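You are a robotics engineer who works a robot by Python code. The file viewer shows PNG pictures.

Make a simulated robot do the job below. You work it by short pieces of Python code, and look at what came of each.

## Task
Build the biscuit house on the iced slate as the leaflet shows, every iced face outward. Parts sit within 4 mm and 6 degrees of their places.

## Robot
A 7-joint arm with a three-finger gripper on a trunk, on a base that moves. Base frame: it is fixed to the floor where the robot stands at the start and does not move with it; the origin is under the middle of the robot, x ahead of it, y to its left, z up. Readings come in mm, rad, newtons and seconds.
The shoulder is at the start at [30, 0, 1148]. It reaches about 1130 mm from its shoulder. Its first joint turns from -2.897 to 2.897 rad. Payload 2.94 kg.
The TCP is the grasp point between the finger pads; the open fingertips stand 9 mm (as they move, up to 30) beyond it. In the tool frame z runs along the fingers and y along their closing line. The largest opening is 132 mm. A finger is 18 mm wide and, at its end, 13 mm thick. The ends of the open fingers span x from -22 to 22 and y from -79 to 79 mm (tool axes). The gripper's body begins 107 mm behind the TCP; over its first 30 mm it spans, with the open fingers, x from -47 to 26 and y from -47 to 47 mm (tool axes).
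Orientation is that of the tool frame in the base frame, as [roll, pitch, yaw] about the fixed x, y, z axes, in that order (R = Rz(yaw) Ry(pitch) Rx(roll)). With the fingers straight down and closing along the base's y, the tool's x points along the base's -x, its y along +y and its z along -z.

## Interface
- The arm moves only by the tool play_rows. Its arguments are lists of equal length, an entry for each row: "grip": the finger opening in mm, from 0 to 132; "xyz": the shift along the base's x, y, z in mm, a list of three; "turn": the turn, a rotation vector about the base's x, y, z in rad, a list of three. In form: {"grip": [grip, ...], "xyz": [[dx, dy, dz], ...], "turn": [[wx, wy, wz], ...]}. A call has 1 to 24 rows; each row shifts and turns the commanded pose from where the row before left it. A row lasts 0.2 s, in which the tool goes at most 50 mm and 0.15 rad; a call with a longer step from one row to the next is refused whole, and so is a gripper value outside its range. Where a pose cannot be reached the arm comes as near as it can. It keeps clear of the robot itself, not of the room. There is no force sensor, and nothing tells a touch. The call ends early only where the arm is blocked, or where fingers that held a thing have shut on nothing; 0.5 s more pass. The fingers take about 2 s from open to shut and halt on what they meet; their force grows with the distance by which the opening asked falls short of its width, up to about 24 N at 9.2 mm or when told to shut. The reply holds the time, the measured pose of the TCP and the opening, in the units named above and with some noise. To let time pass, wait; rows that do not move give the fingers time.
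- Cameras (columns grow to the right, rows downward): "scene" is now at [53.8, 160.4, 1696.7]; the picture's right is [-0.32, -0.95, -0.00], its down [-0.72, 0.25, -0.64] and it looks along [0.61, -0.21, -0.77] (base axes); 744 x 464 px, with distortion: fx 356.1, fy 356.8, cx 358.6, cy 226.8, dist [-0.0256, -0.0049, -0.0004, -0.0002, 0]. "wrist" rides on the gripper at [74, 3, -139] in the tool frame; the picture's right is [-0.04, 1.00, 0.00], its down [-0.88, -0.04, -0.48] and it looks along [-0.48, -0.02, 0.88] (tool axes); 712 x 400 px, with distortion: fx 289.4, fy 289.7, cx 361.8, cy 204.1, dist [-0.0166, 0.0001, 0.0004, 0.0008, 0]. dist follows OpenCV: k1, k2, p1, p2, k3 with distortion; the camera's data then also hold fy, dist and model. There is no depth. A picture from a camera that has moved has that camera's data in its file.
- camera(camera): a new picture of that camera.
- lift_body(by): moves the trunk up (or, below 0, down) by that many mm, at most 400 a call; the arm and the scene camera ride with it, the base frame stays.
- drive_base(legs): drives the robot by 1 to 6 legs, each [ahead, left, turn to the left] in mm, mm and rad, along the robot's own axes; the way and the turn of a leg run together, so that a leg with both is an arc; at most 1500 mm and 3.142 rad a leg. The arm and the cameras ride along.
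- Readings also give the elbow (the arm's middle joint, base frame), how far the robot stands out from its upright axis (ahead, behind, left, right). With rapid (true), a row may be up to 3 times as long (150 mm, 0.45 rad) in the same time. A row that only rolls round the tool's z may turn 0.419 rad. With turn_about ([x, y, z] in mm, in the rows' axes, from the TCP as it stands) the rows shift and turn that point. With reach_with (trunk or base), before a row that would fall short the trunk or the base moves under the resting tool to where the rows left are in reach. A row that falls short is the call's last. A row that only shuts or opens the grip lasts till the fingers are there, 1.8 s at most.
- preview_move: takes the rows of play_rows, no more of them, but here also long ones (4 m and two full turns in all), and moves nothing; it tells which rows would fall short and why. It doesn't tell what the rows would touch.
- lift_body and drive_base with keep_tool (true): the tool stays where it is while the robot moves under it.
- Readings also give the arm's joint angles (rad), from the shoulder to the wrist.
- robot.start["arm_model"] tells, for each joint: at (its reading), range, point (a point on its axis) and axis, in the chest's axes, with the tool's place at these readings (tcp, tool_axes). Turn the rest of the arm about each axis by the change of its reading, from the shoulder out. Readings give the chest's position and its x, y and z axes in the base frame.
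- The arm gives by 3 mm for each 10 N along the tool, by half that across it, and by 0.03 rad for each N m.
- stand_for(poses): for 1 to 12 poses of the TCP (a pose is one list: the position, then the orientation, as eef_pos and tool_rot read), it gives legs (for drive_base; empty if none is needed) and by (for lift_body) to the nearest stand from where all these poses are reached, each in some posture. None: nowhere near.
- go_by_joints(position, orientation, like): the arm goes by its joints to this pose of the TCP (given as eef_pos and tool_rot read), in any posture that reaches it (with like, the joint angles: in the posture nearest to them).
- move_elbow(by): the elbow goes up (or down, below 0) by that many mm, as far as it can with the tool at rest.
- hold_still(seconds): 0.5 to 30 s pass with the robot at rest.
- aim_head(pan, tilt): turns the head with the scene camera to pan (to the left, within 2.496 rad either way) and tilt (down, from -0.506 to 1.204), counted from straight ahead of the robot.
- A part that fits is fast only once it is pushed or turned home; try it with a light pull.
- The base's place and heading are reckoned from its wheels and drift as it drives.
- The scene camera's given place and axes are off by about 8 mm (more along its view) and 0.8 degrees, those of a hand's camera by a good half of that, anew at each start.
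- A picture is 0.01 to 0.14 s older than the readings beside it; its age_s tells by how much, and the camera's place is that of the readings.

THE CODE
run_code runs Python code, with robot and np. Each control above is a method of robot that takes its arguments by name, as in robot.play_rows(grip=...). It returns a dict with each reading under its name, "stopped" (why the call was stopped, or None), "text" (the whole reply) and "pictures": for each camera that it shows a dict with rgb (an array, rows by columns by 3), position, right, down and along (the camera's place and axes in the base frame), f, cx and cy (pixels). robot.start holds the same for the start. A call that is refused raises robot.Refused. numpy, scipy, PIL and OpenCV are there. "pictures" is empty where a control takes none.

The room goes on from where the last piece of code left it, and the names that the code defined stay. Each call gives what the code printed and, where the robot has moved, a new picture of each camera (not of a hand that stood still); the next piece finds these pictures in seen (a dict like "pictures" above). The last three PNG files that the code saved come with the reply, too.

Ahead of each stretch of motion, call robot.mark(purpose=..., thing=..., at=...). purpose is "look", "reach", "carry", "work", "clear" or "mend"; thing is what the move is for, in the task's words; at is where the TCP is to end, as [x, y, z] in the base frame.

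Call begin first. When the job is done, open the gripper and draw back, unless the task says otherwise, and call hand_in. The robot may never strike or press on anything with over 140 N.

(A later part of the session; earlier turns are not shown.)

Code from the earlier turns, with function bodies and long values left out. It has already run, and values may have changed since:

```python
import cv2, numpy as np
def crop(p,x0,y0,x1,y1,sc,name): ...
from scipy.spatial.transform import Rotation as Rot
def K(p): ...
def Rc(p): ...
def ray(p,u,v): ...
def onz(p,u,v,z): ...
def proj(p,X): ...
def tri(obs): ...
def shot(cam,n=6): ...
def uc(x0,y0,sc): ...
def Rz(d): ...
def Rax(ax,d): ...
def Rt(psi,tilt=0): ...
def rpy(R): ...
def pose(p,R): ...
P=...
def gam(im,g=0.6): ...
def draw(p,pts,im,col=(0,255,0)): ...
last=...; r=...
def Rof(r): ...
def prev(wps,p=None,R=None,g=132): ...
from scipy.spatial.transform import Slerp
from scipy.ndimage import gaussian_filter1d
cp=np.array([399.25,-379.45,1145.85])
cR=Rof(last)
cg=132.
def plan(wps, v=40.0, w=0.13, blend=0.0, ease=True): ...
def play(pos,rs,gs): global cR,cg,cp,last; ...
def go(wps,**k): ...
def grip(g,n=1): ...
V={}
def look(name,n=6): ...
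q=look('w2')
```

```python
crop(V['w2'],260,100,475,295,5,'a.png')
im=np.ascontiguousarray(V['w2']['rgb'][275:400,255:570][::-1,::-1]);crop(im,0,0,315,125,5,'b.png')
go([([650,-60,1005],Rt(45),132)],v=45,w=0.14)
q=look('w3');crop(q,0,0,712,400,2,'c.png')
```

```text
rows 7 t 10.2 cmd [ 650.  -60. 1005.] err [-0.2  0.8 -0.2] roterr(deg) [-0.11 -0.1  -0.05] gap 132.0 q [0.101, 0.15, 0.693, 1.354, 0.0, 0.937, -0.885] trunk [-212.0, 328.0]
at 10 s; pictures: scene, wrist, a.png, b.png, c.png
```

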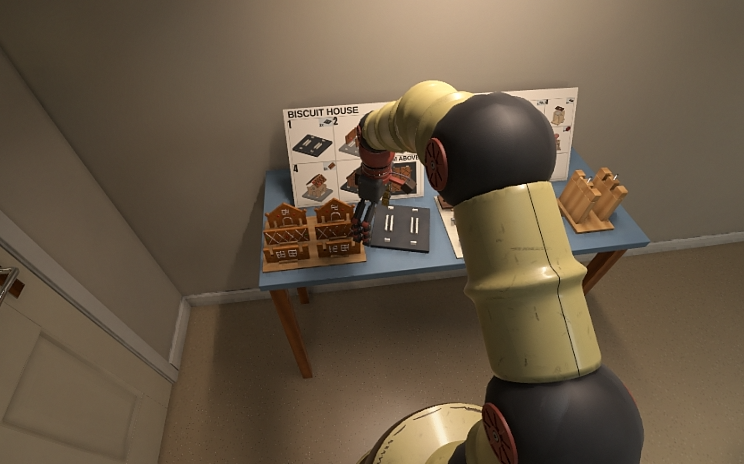

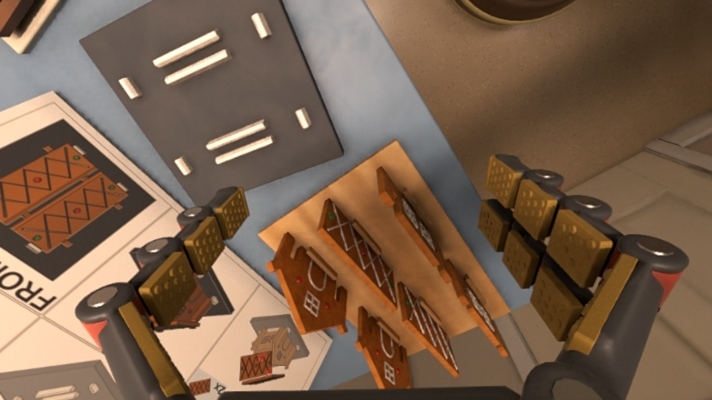

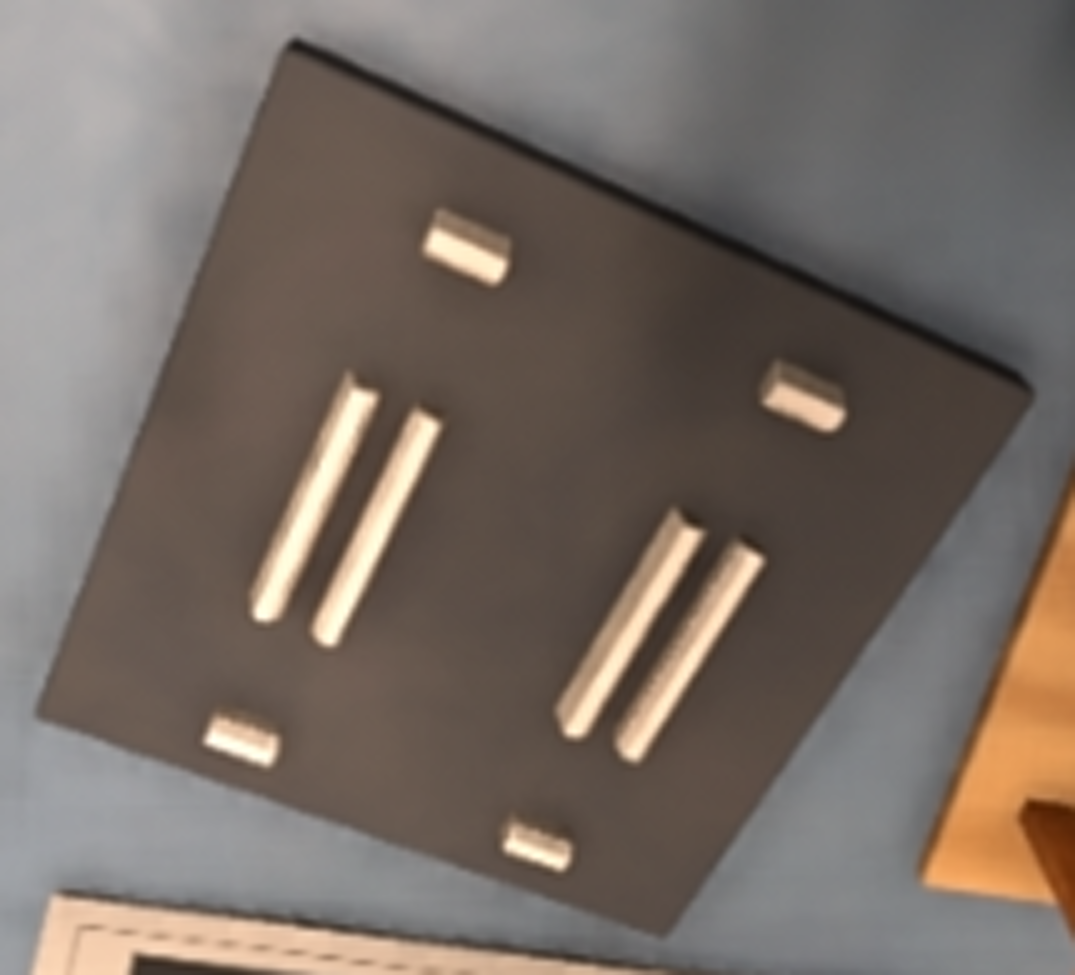

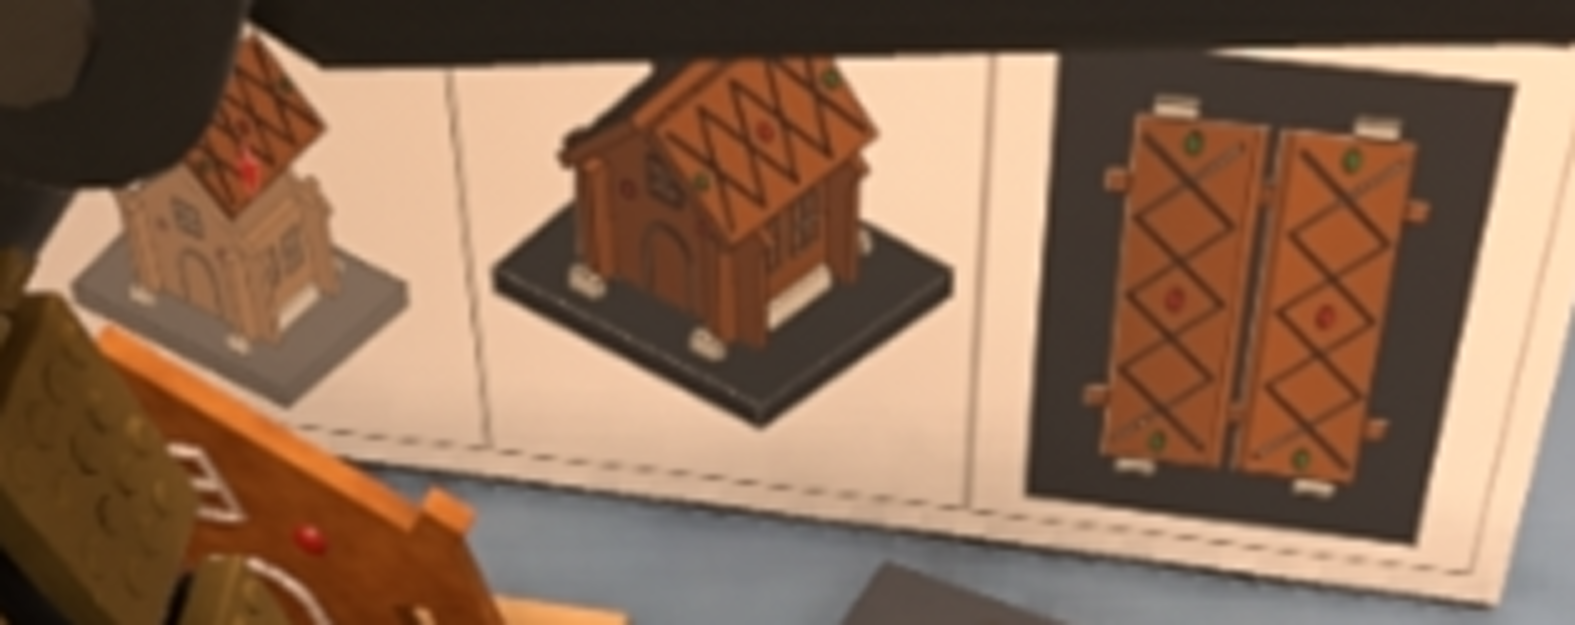

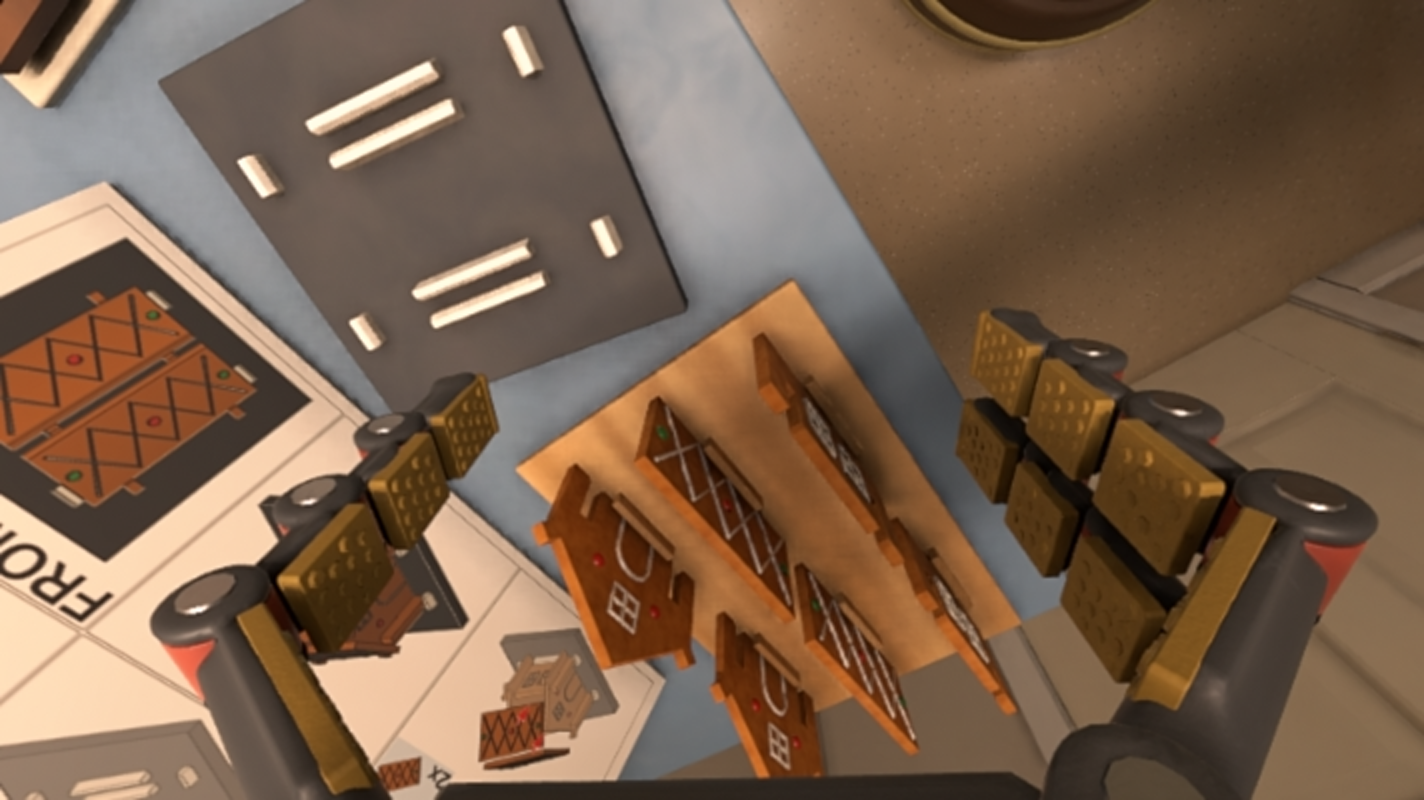

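```python
crop(V['w3'],70,0,350,210,5,'a.png');crop(V['w3'],250,130,520,400,5,'b.png');crop(V['w2'],440,120,712,360,5,'c.png')
for k in V:
    q=V[k];print(k,q['R'].T@(q['position']-q['eef']),np.degrees(Rot.from_matrix(q['R'].T@Rc(q)).as_rotvec()))
for i in range(4):
    q=robot.camera(camera='wrist')['pictures']['wrist'];print(q['position'],q['along'].tolist())
```

```text
w1 [  71.78    3.11 -138.85] [-21.85 -22.84  90.23]
w2 [  74.79    3.4  -140.15] [-21.99 -22.97  90.29]
w3 [  74.46    3.18 -140.61] [-21.94 -22.84  90.38]
[ 594.6 -109.3 1145.4] [0.3518, 0.3202, -0.8796]
[ 594.6 -109.3 1145.4] [0.3518, 0.3202, -0.8796]
[ 594.6 -109.3 1145.4] [0.3518, 0.3202, -0.8796]
[ 594.6 -109.3 1145.4] [0.3518, 0.3202, -0.8796]
at 10 s; pictures: a.png, b.png, c.png
```

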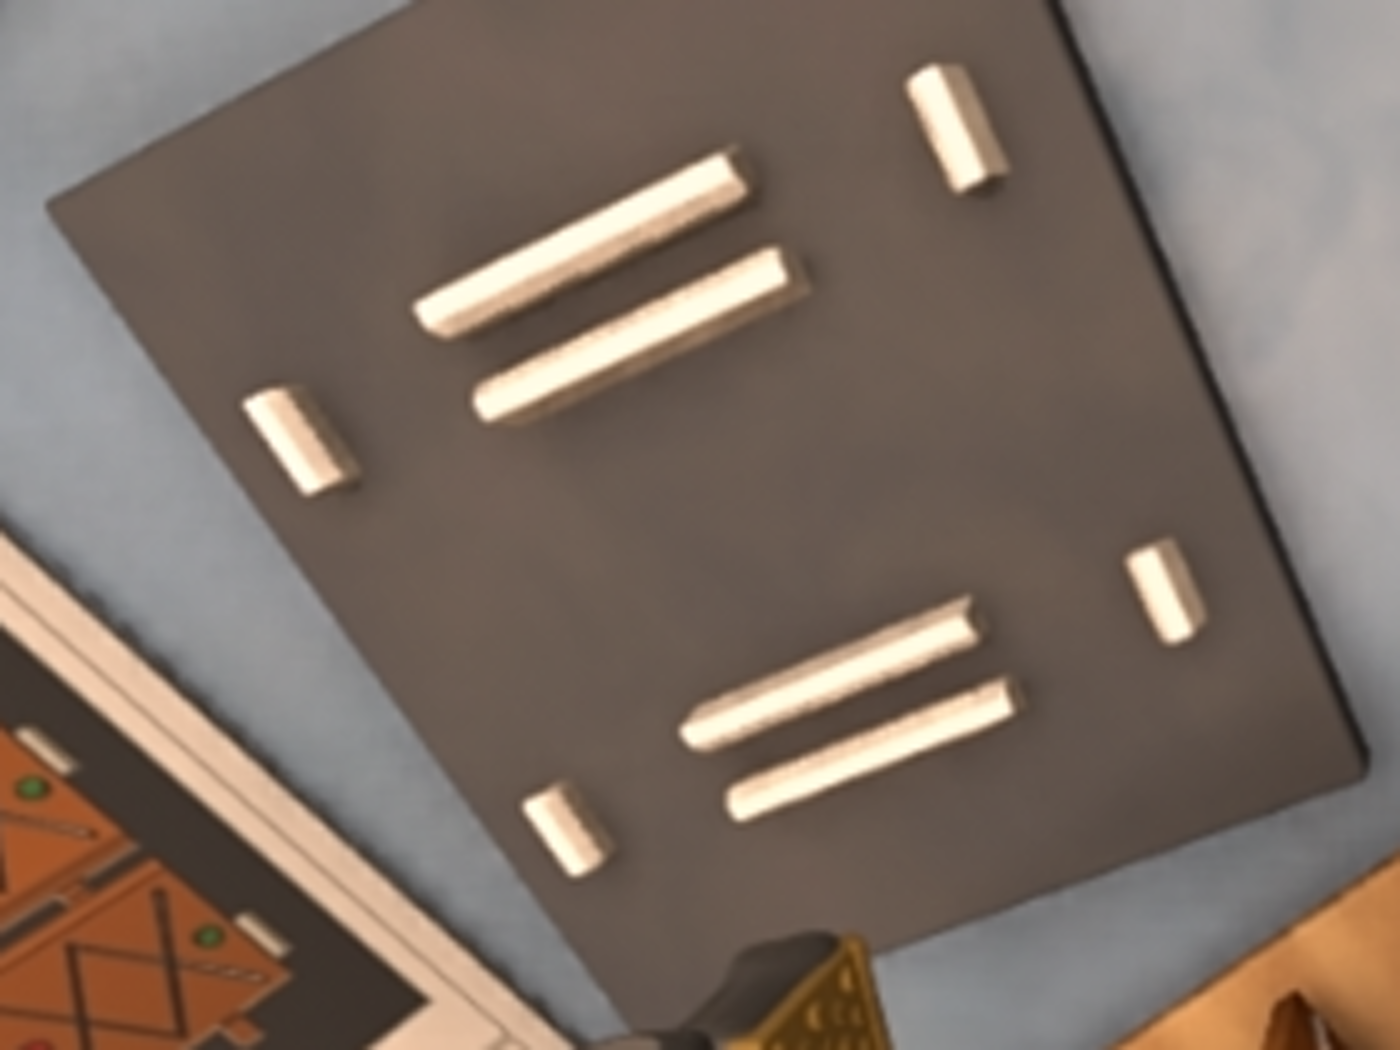

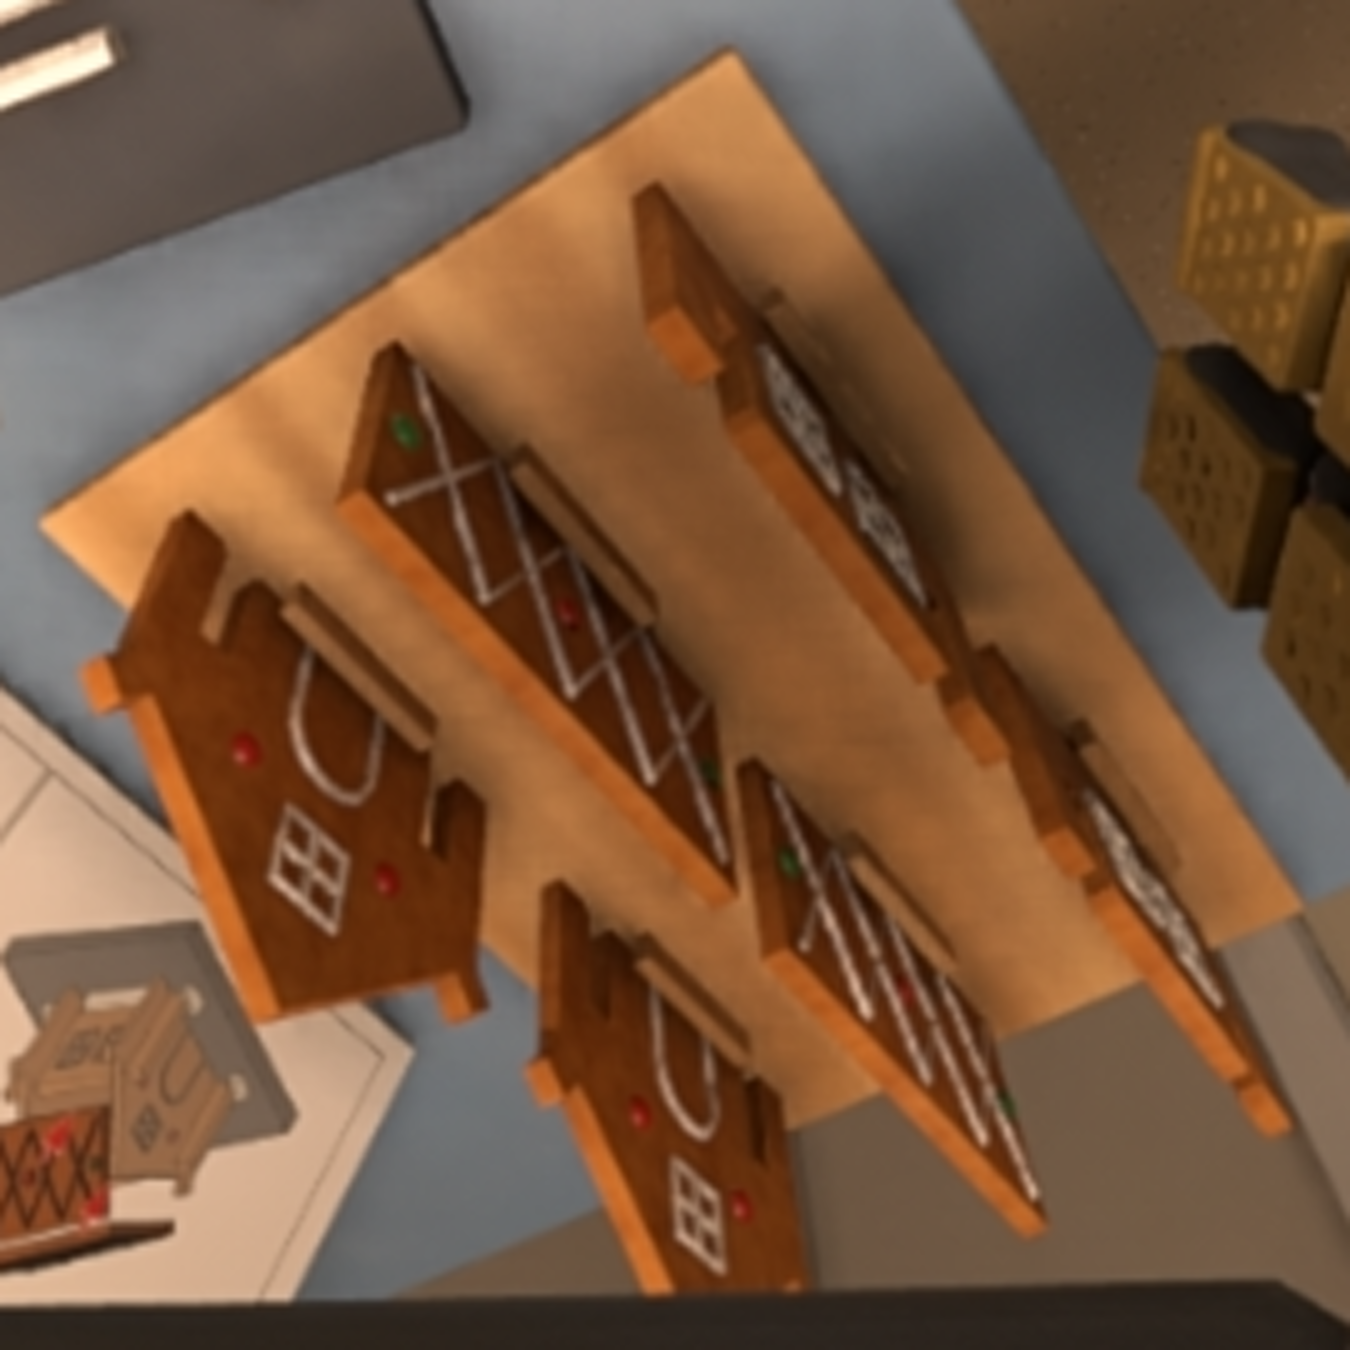

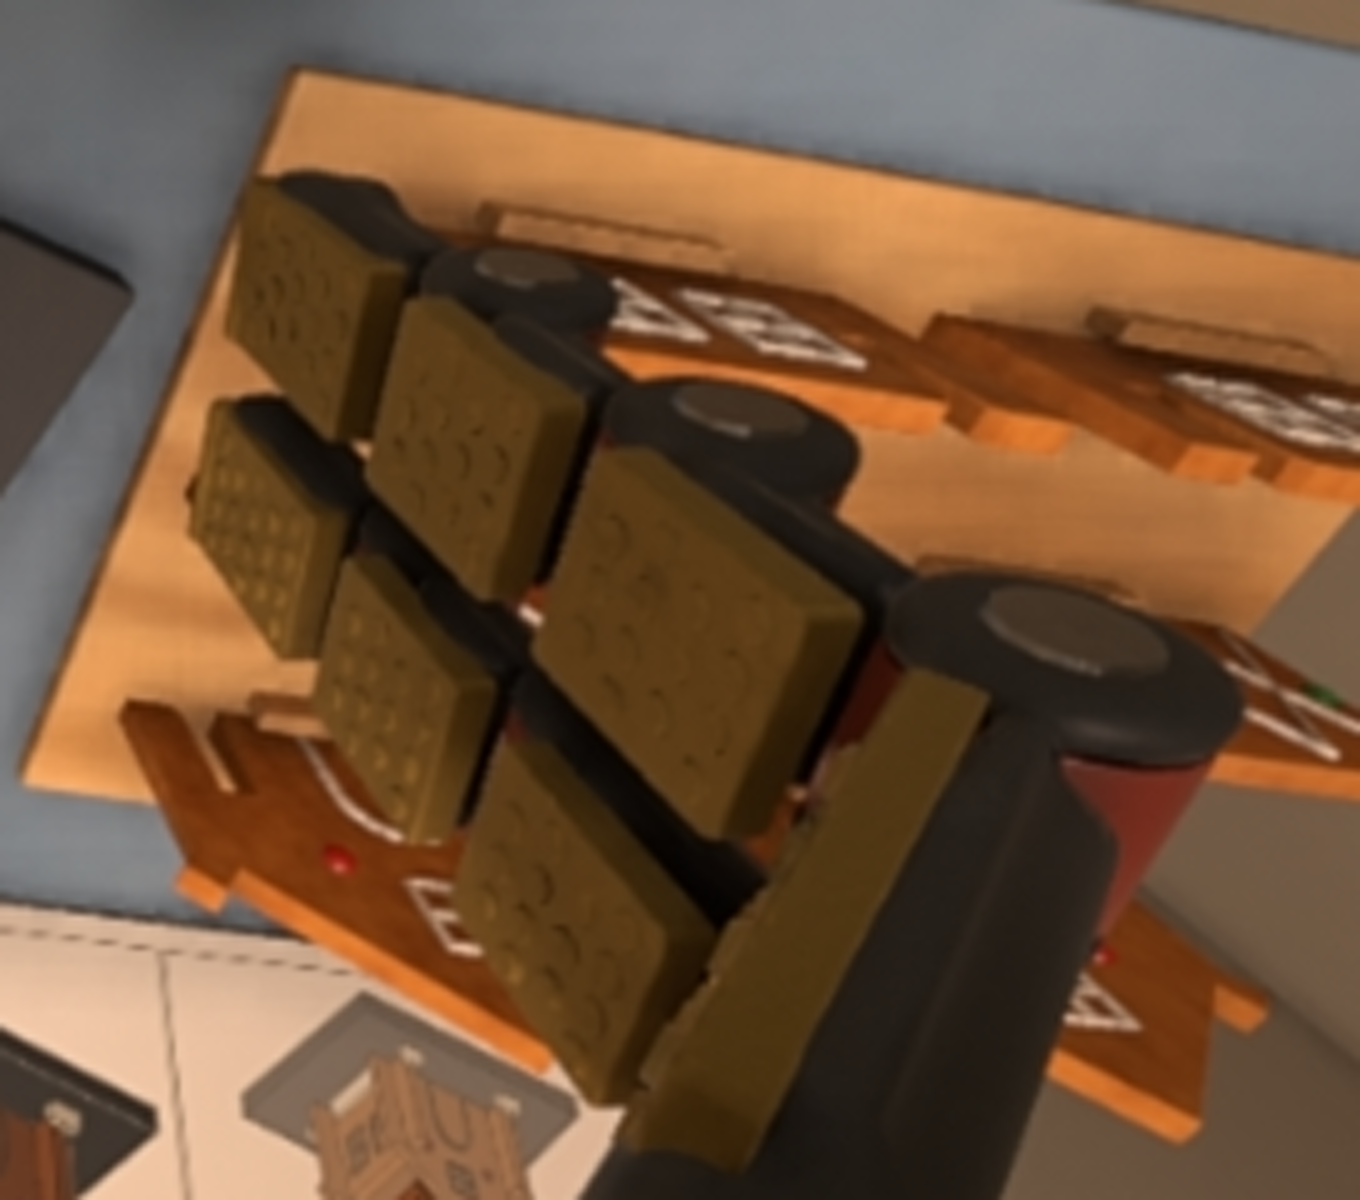

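```python
a2=uc(260,100,5);a3=uc(70,0,5);b3=uc(250,130,5);c2=uc(440,120,5)
OB={'sl_FR':(a2(36,716),a3(46,205)),'sl_NL':(a2(1034,397),a3(1367,773)),
'stNR':(a2(464,258),a3(946,130)),'stNL':(a2(803,405),a3(1160,597)),'stFR':(a2(241,746),a3(286,444)),'stFL':(a2(537,851),a3(559,836)),
'rk_NR':(c2(299,70),b3(731,52)),'rk_FR':(c2(24,783),b3(40,522)),
'wR_tl_back':(c2(1052,452),b3(985,768)),'wR_slot_back':(c2(928,430),b3(922,686)),'wL_tr_back':(c2(1170,472),b3(1044,843)),
'gR_apex_back':(c2(543,1073),b3(254,1022)),'gR_candyR':(c2(340,859),b3(246,750)),'gR_earR':(c2(175,886),b3(80,668)),'gR_br_front':(c2(128,700),b3(191,510)),'gL_candyL':(c2(1100,954),b3(740,1206))}
A=Rz(-11.4)
for k,(x,y) in OB.items():
    X,e=tri([(V['w2'],*x),(V['w3'],*y)]);print(k,X,X@A,e)
print()
for k,x,z in [('wR tr back',(650,323),934),('wR tr front',(680,308),934),('wR tl back',(985,768),934),('wR tl front',(1008,757),934),('wR br front',(657,181),882),('wR br back',(633,196),882),
 ('rR tr back',(336,504),935),('rR tr front',(360,490),935),('rR tl back',(715,910),935),('rR tl front',(736,899),935),('rR br front',(397,340),882),('rL tr front',(783,950),935),('rL tl front',(1049,1225),935)]:
    X=onz(V['w3'],*b3(*x),z);print(k,X,X@A)
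```

```text
sl_FR [ 744.19 -283.57  883.26] [ 785.56 -130.89  883.26] [array([ 0.3, -0.6]), array([-1.1,  0.2])]
sl_NL [670.97 -64.55 889.14] [670.49  69.35 889.14] [array([ 0.5, -0.6]), array([-0.9,  0.2])]
stNR [ 636.31 -177.54  892.36] [658.85 -48.26 892.36] [array([ 0.3, -0.5]), array([-0.7,  0.1])]
stNL [ 670.16 -111.72  891.24] [679.02  22.95 891.24] [array([ 0.2, -0.3]), array([-0.4,  0.1])]
stFR [ 747.5  -234.56  893.19] [779.12 -82.19 893.19] [array([ 0.2, -0.5]), array([-0.9,  0.2])]
stFL [ 780.86 -168.78  893.47] [798.81 -11.11 893.47] [array([ 0.2, -0.5]), array([-0.7,  0.3])]
rk_NR [629.61 -34.79 878.31] [624.07  90.34 878.31] [array([ 0.1, -0.1]), array([-0.1,  0. ])]
rk_FR [804.92 -73.   882.92] [803.47  87.54 882.92] [array([ 0.2, -0.4]), array([-0.5,  0.2])]
wR_tl_back [686.06  83.7  938.22] [655.98 217.66 938.22] [array([ 0.2, -0.1]), array([-0.2, -0. ])]
wR_slot_back [681.28  60.36 937.19] [655.91 193.83 937.19] [array([ 0., -0.]), array([-0., -0.])]
wL_tr_back [690.88 107.19 938.54] [656.07 241.63 938.54] [array([ 0.6, -0.2]), array([-0.5, -0.1])]
gR_apex_back [791.58  -1.87 979.49] [776.33 154.63 979.49] [array([ 0.1, -0.4]), array([-0.4,  0.3])]
gR_candyR [783.28 -20.81 932.78] [771.94 134.43 932.78] [array([ 0.2, -0.3]), array([-0.4,  0.2])]
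gR_earR [782.98 -57.63 938.64] [778.93  98.26 938.64] [array([ 0.2, -0.5]), array([-0.6,  0.3])]
gR_br_front [779.63 -50.42 883.09] [774.21 104.67 883.09] [array([ 0.2, -0.4]), array([-0.5,  0.2])]
gL_candyL [809.09 142.65 943.7 ] [764.93 299.75 943.7 ] [array([ 0.2, -0.1]), array([-0.2,  0. ])]

wR tr back [662.58 -27.85 934.  ] [655.01 103.66 934.  ]
wR tr front [657.34 -26.16 934.  ] [649.54 104.29 934.  ]
wR tl back [687.82  87.8  934.  ] [656.89 222.02 934.  ]
wR tl front [682.96  88.87 934.  ] [651.92 222.11 934.  ]
wR br front [656.43 -28.15 882.  ] [649.05 102.16 882.  ]
wR br back [661.8  -29.42 882.  ] [654.56 101.97 882.  ]
rR tr back [724.4 -44.  935. ] [718.8  100.05 935.  ]
rR tr front [719.3  -42.73 935.  ] [713.56 100.29 935.  ]
rR tl back [750.45  76.25 935.  ] [720.57 223.07 935.  ]
rR tl front [745.24  77.12 935.  ] [715.3  222.91 935.  ]
rR br front [717.08 -43.24 882.  ] [711.48  99.35 882.  ]
rL tr front [749.21  95.44 935.  ] [715.56 241.64 935.  ]
rL tl front [772.64 215.06 935.  ] [714.88 363.54 935.  ]
at 10 s; pictures: none, as the robot has not moved
```

```python
robot.mark(purpose='reach',thing='first side wall biscuit',at=[672,28.5,942])
go([([672,28.5,985],Rt(78.6),36)],v=20,w=0.12)
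q=look('w4');crop(q,0,0,712,400,2,'a.png');crop(q,250,90,480,400,4,'b.png')
S4=shot('scene');crop(S4,250,150,440,285,6,'c.png')
```

```text
rows 6 t 12.6 cmd [672.   28.5 985. ] err [0.7 1.6 0.7] roterr(deg) [0.12 0.01 0.04] gap 36.4 q [-0.047, 0.223, 0.682, 1.304, 0.002, 0.925, -1.326] trunk [-212.0, 328.0]
at 13 s; pictures: scene, wrist, a.png, b.png, c.png
```

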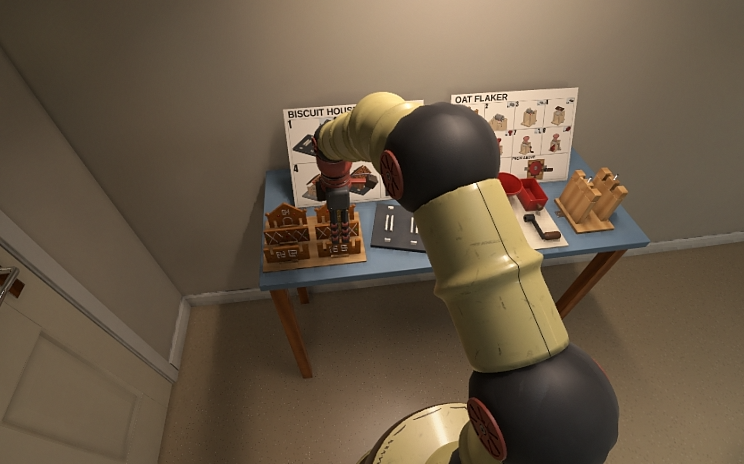

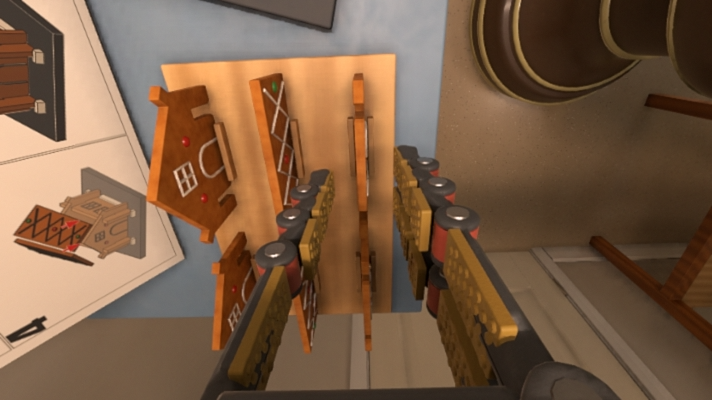

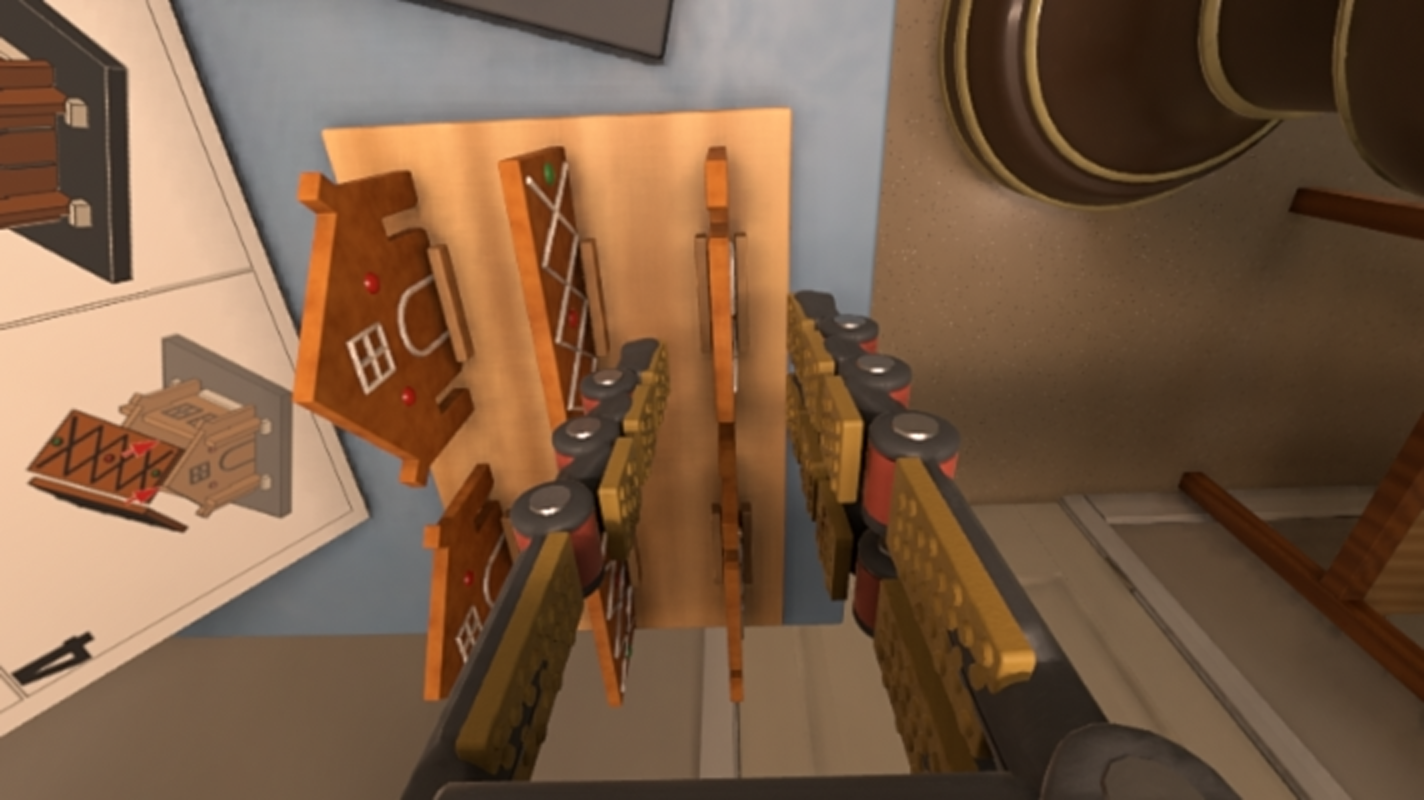

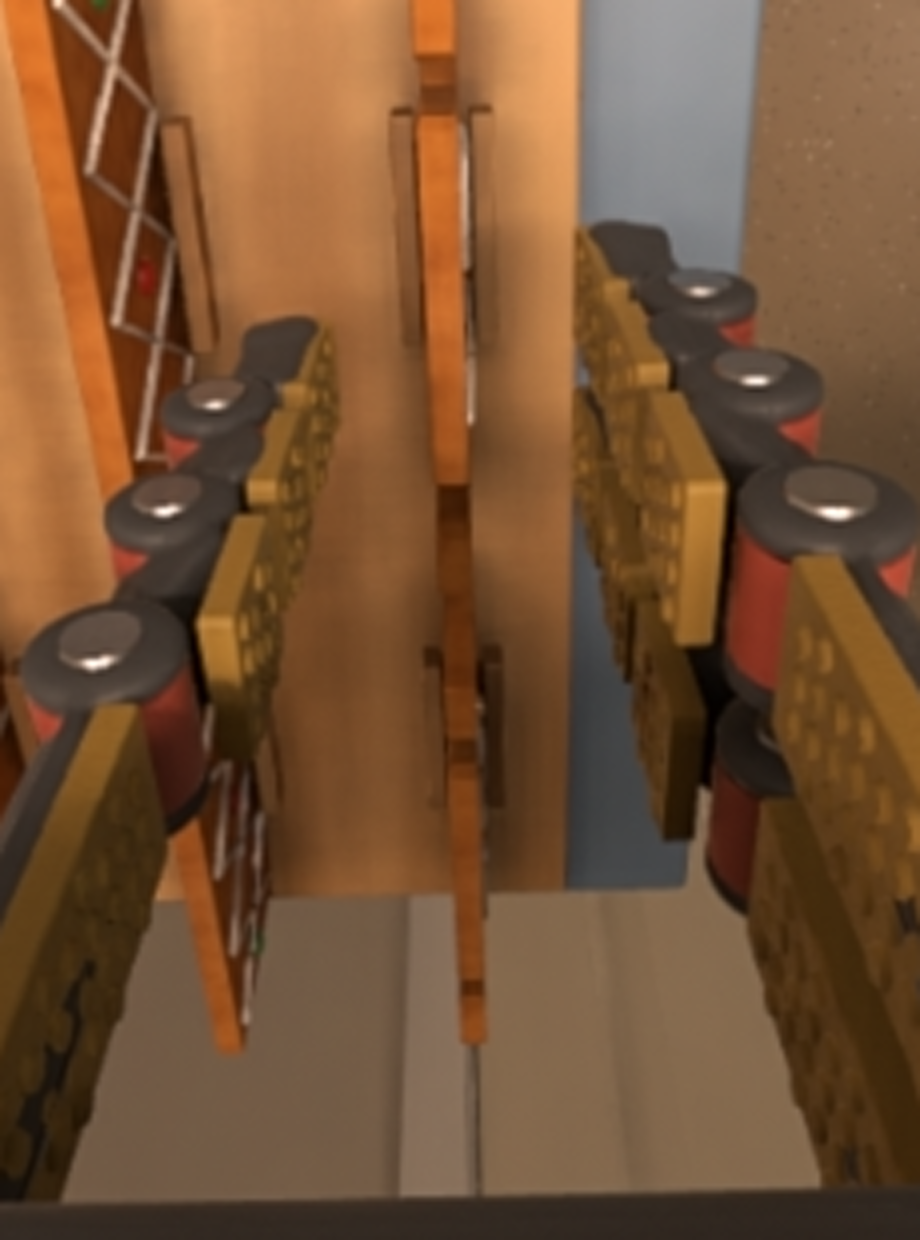

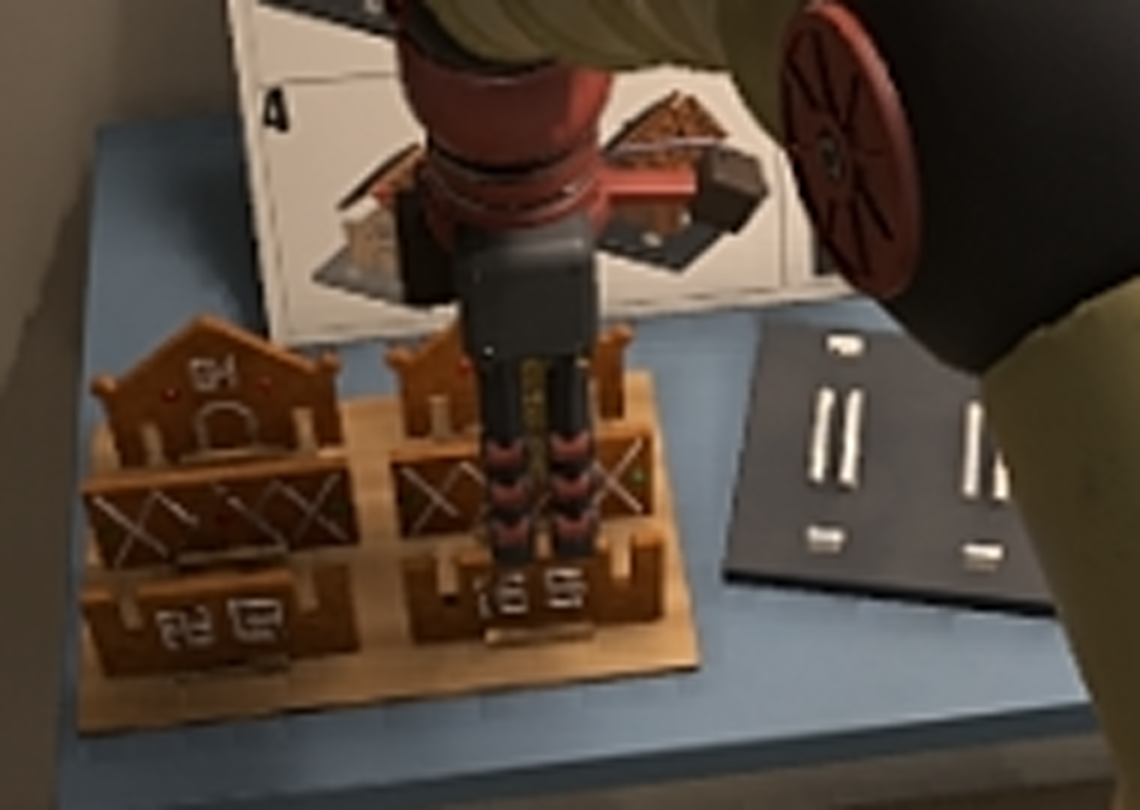

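```python
crop(V['w4'],140,45,320,255,6,'a.png');crop(V['w4'],300,10,440,230,6,'b.png');crop(V['w4'],200,220,410,360,6,'c.png')
q=V['w4'];print(q['R'].T@(q['position']-q['eef']),q['cR'].T@(q['position']-q['cp']))
```

```text
[  73.74    1.95 -139.85] [  72.31    1.44 -140.4 ]
at 13 s; pictures: a.png, b.png, c.png
```

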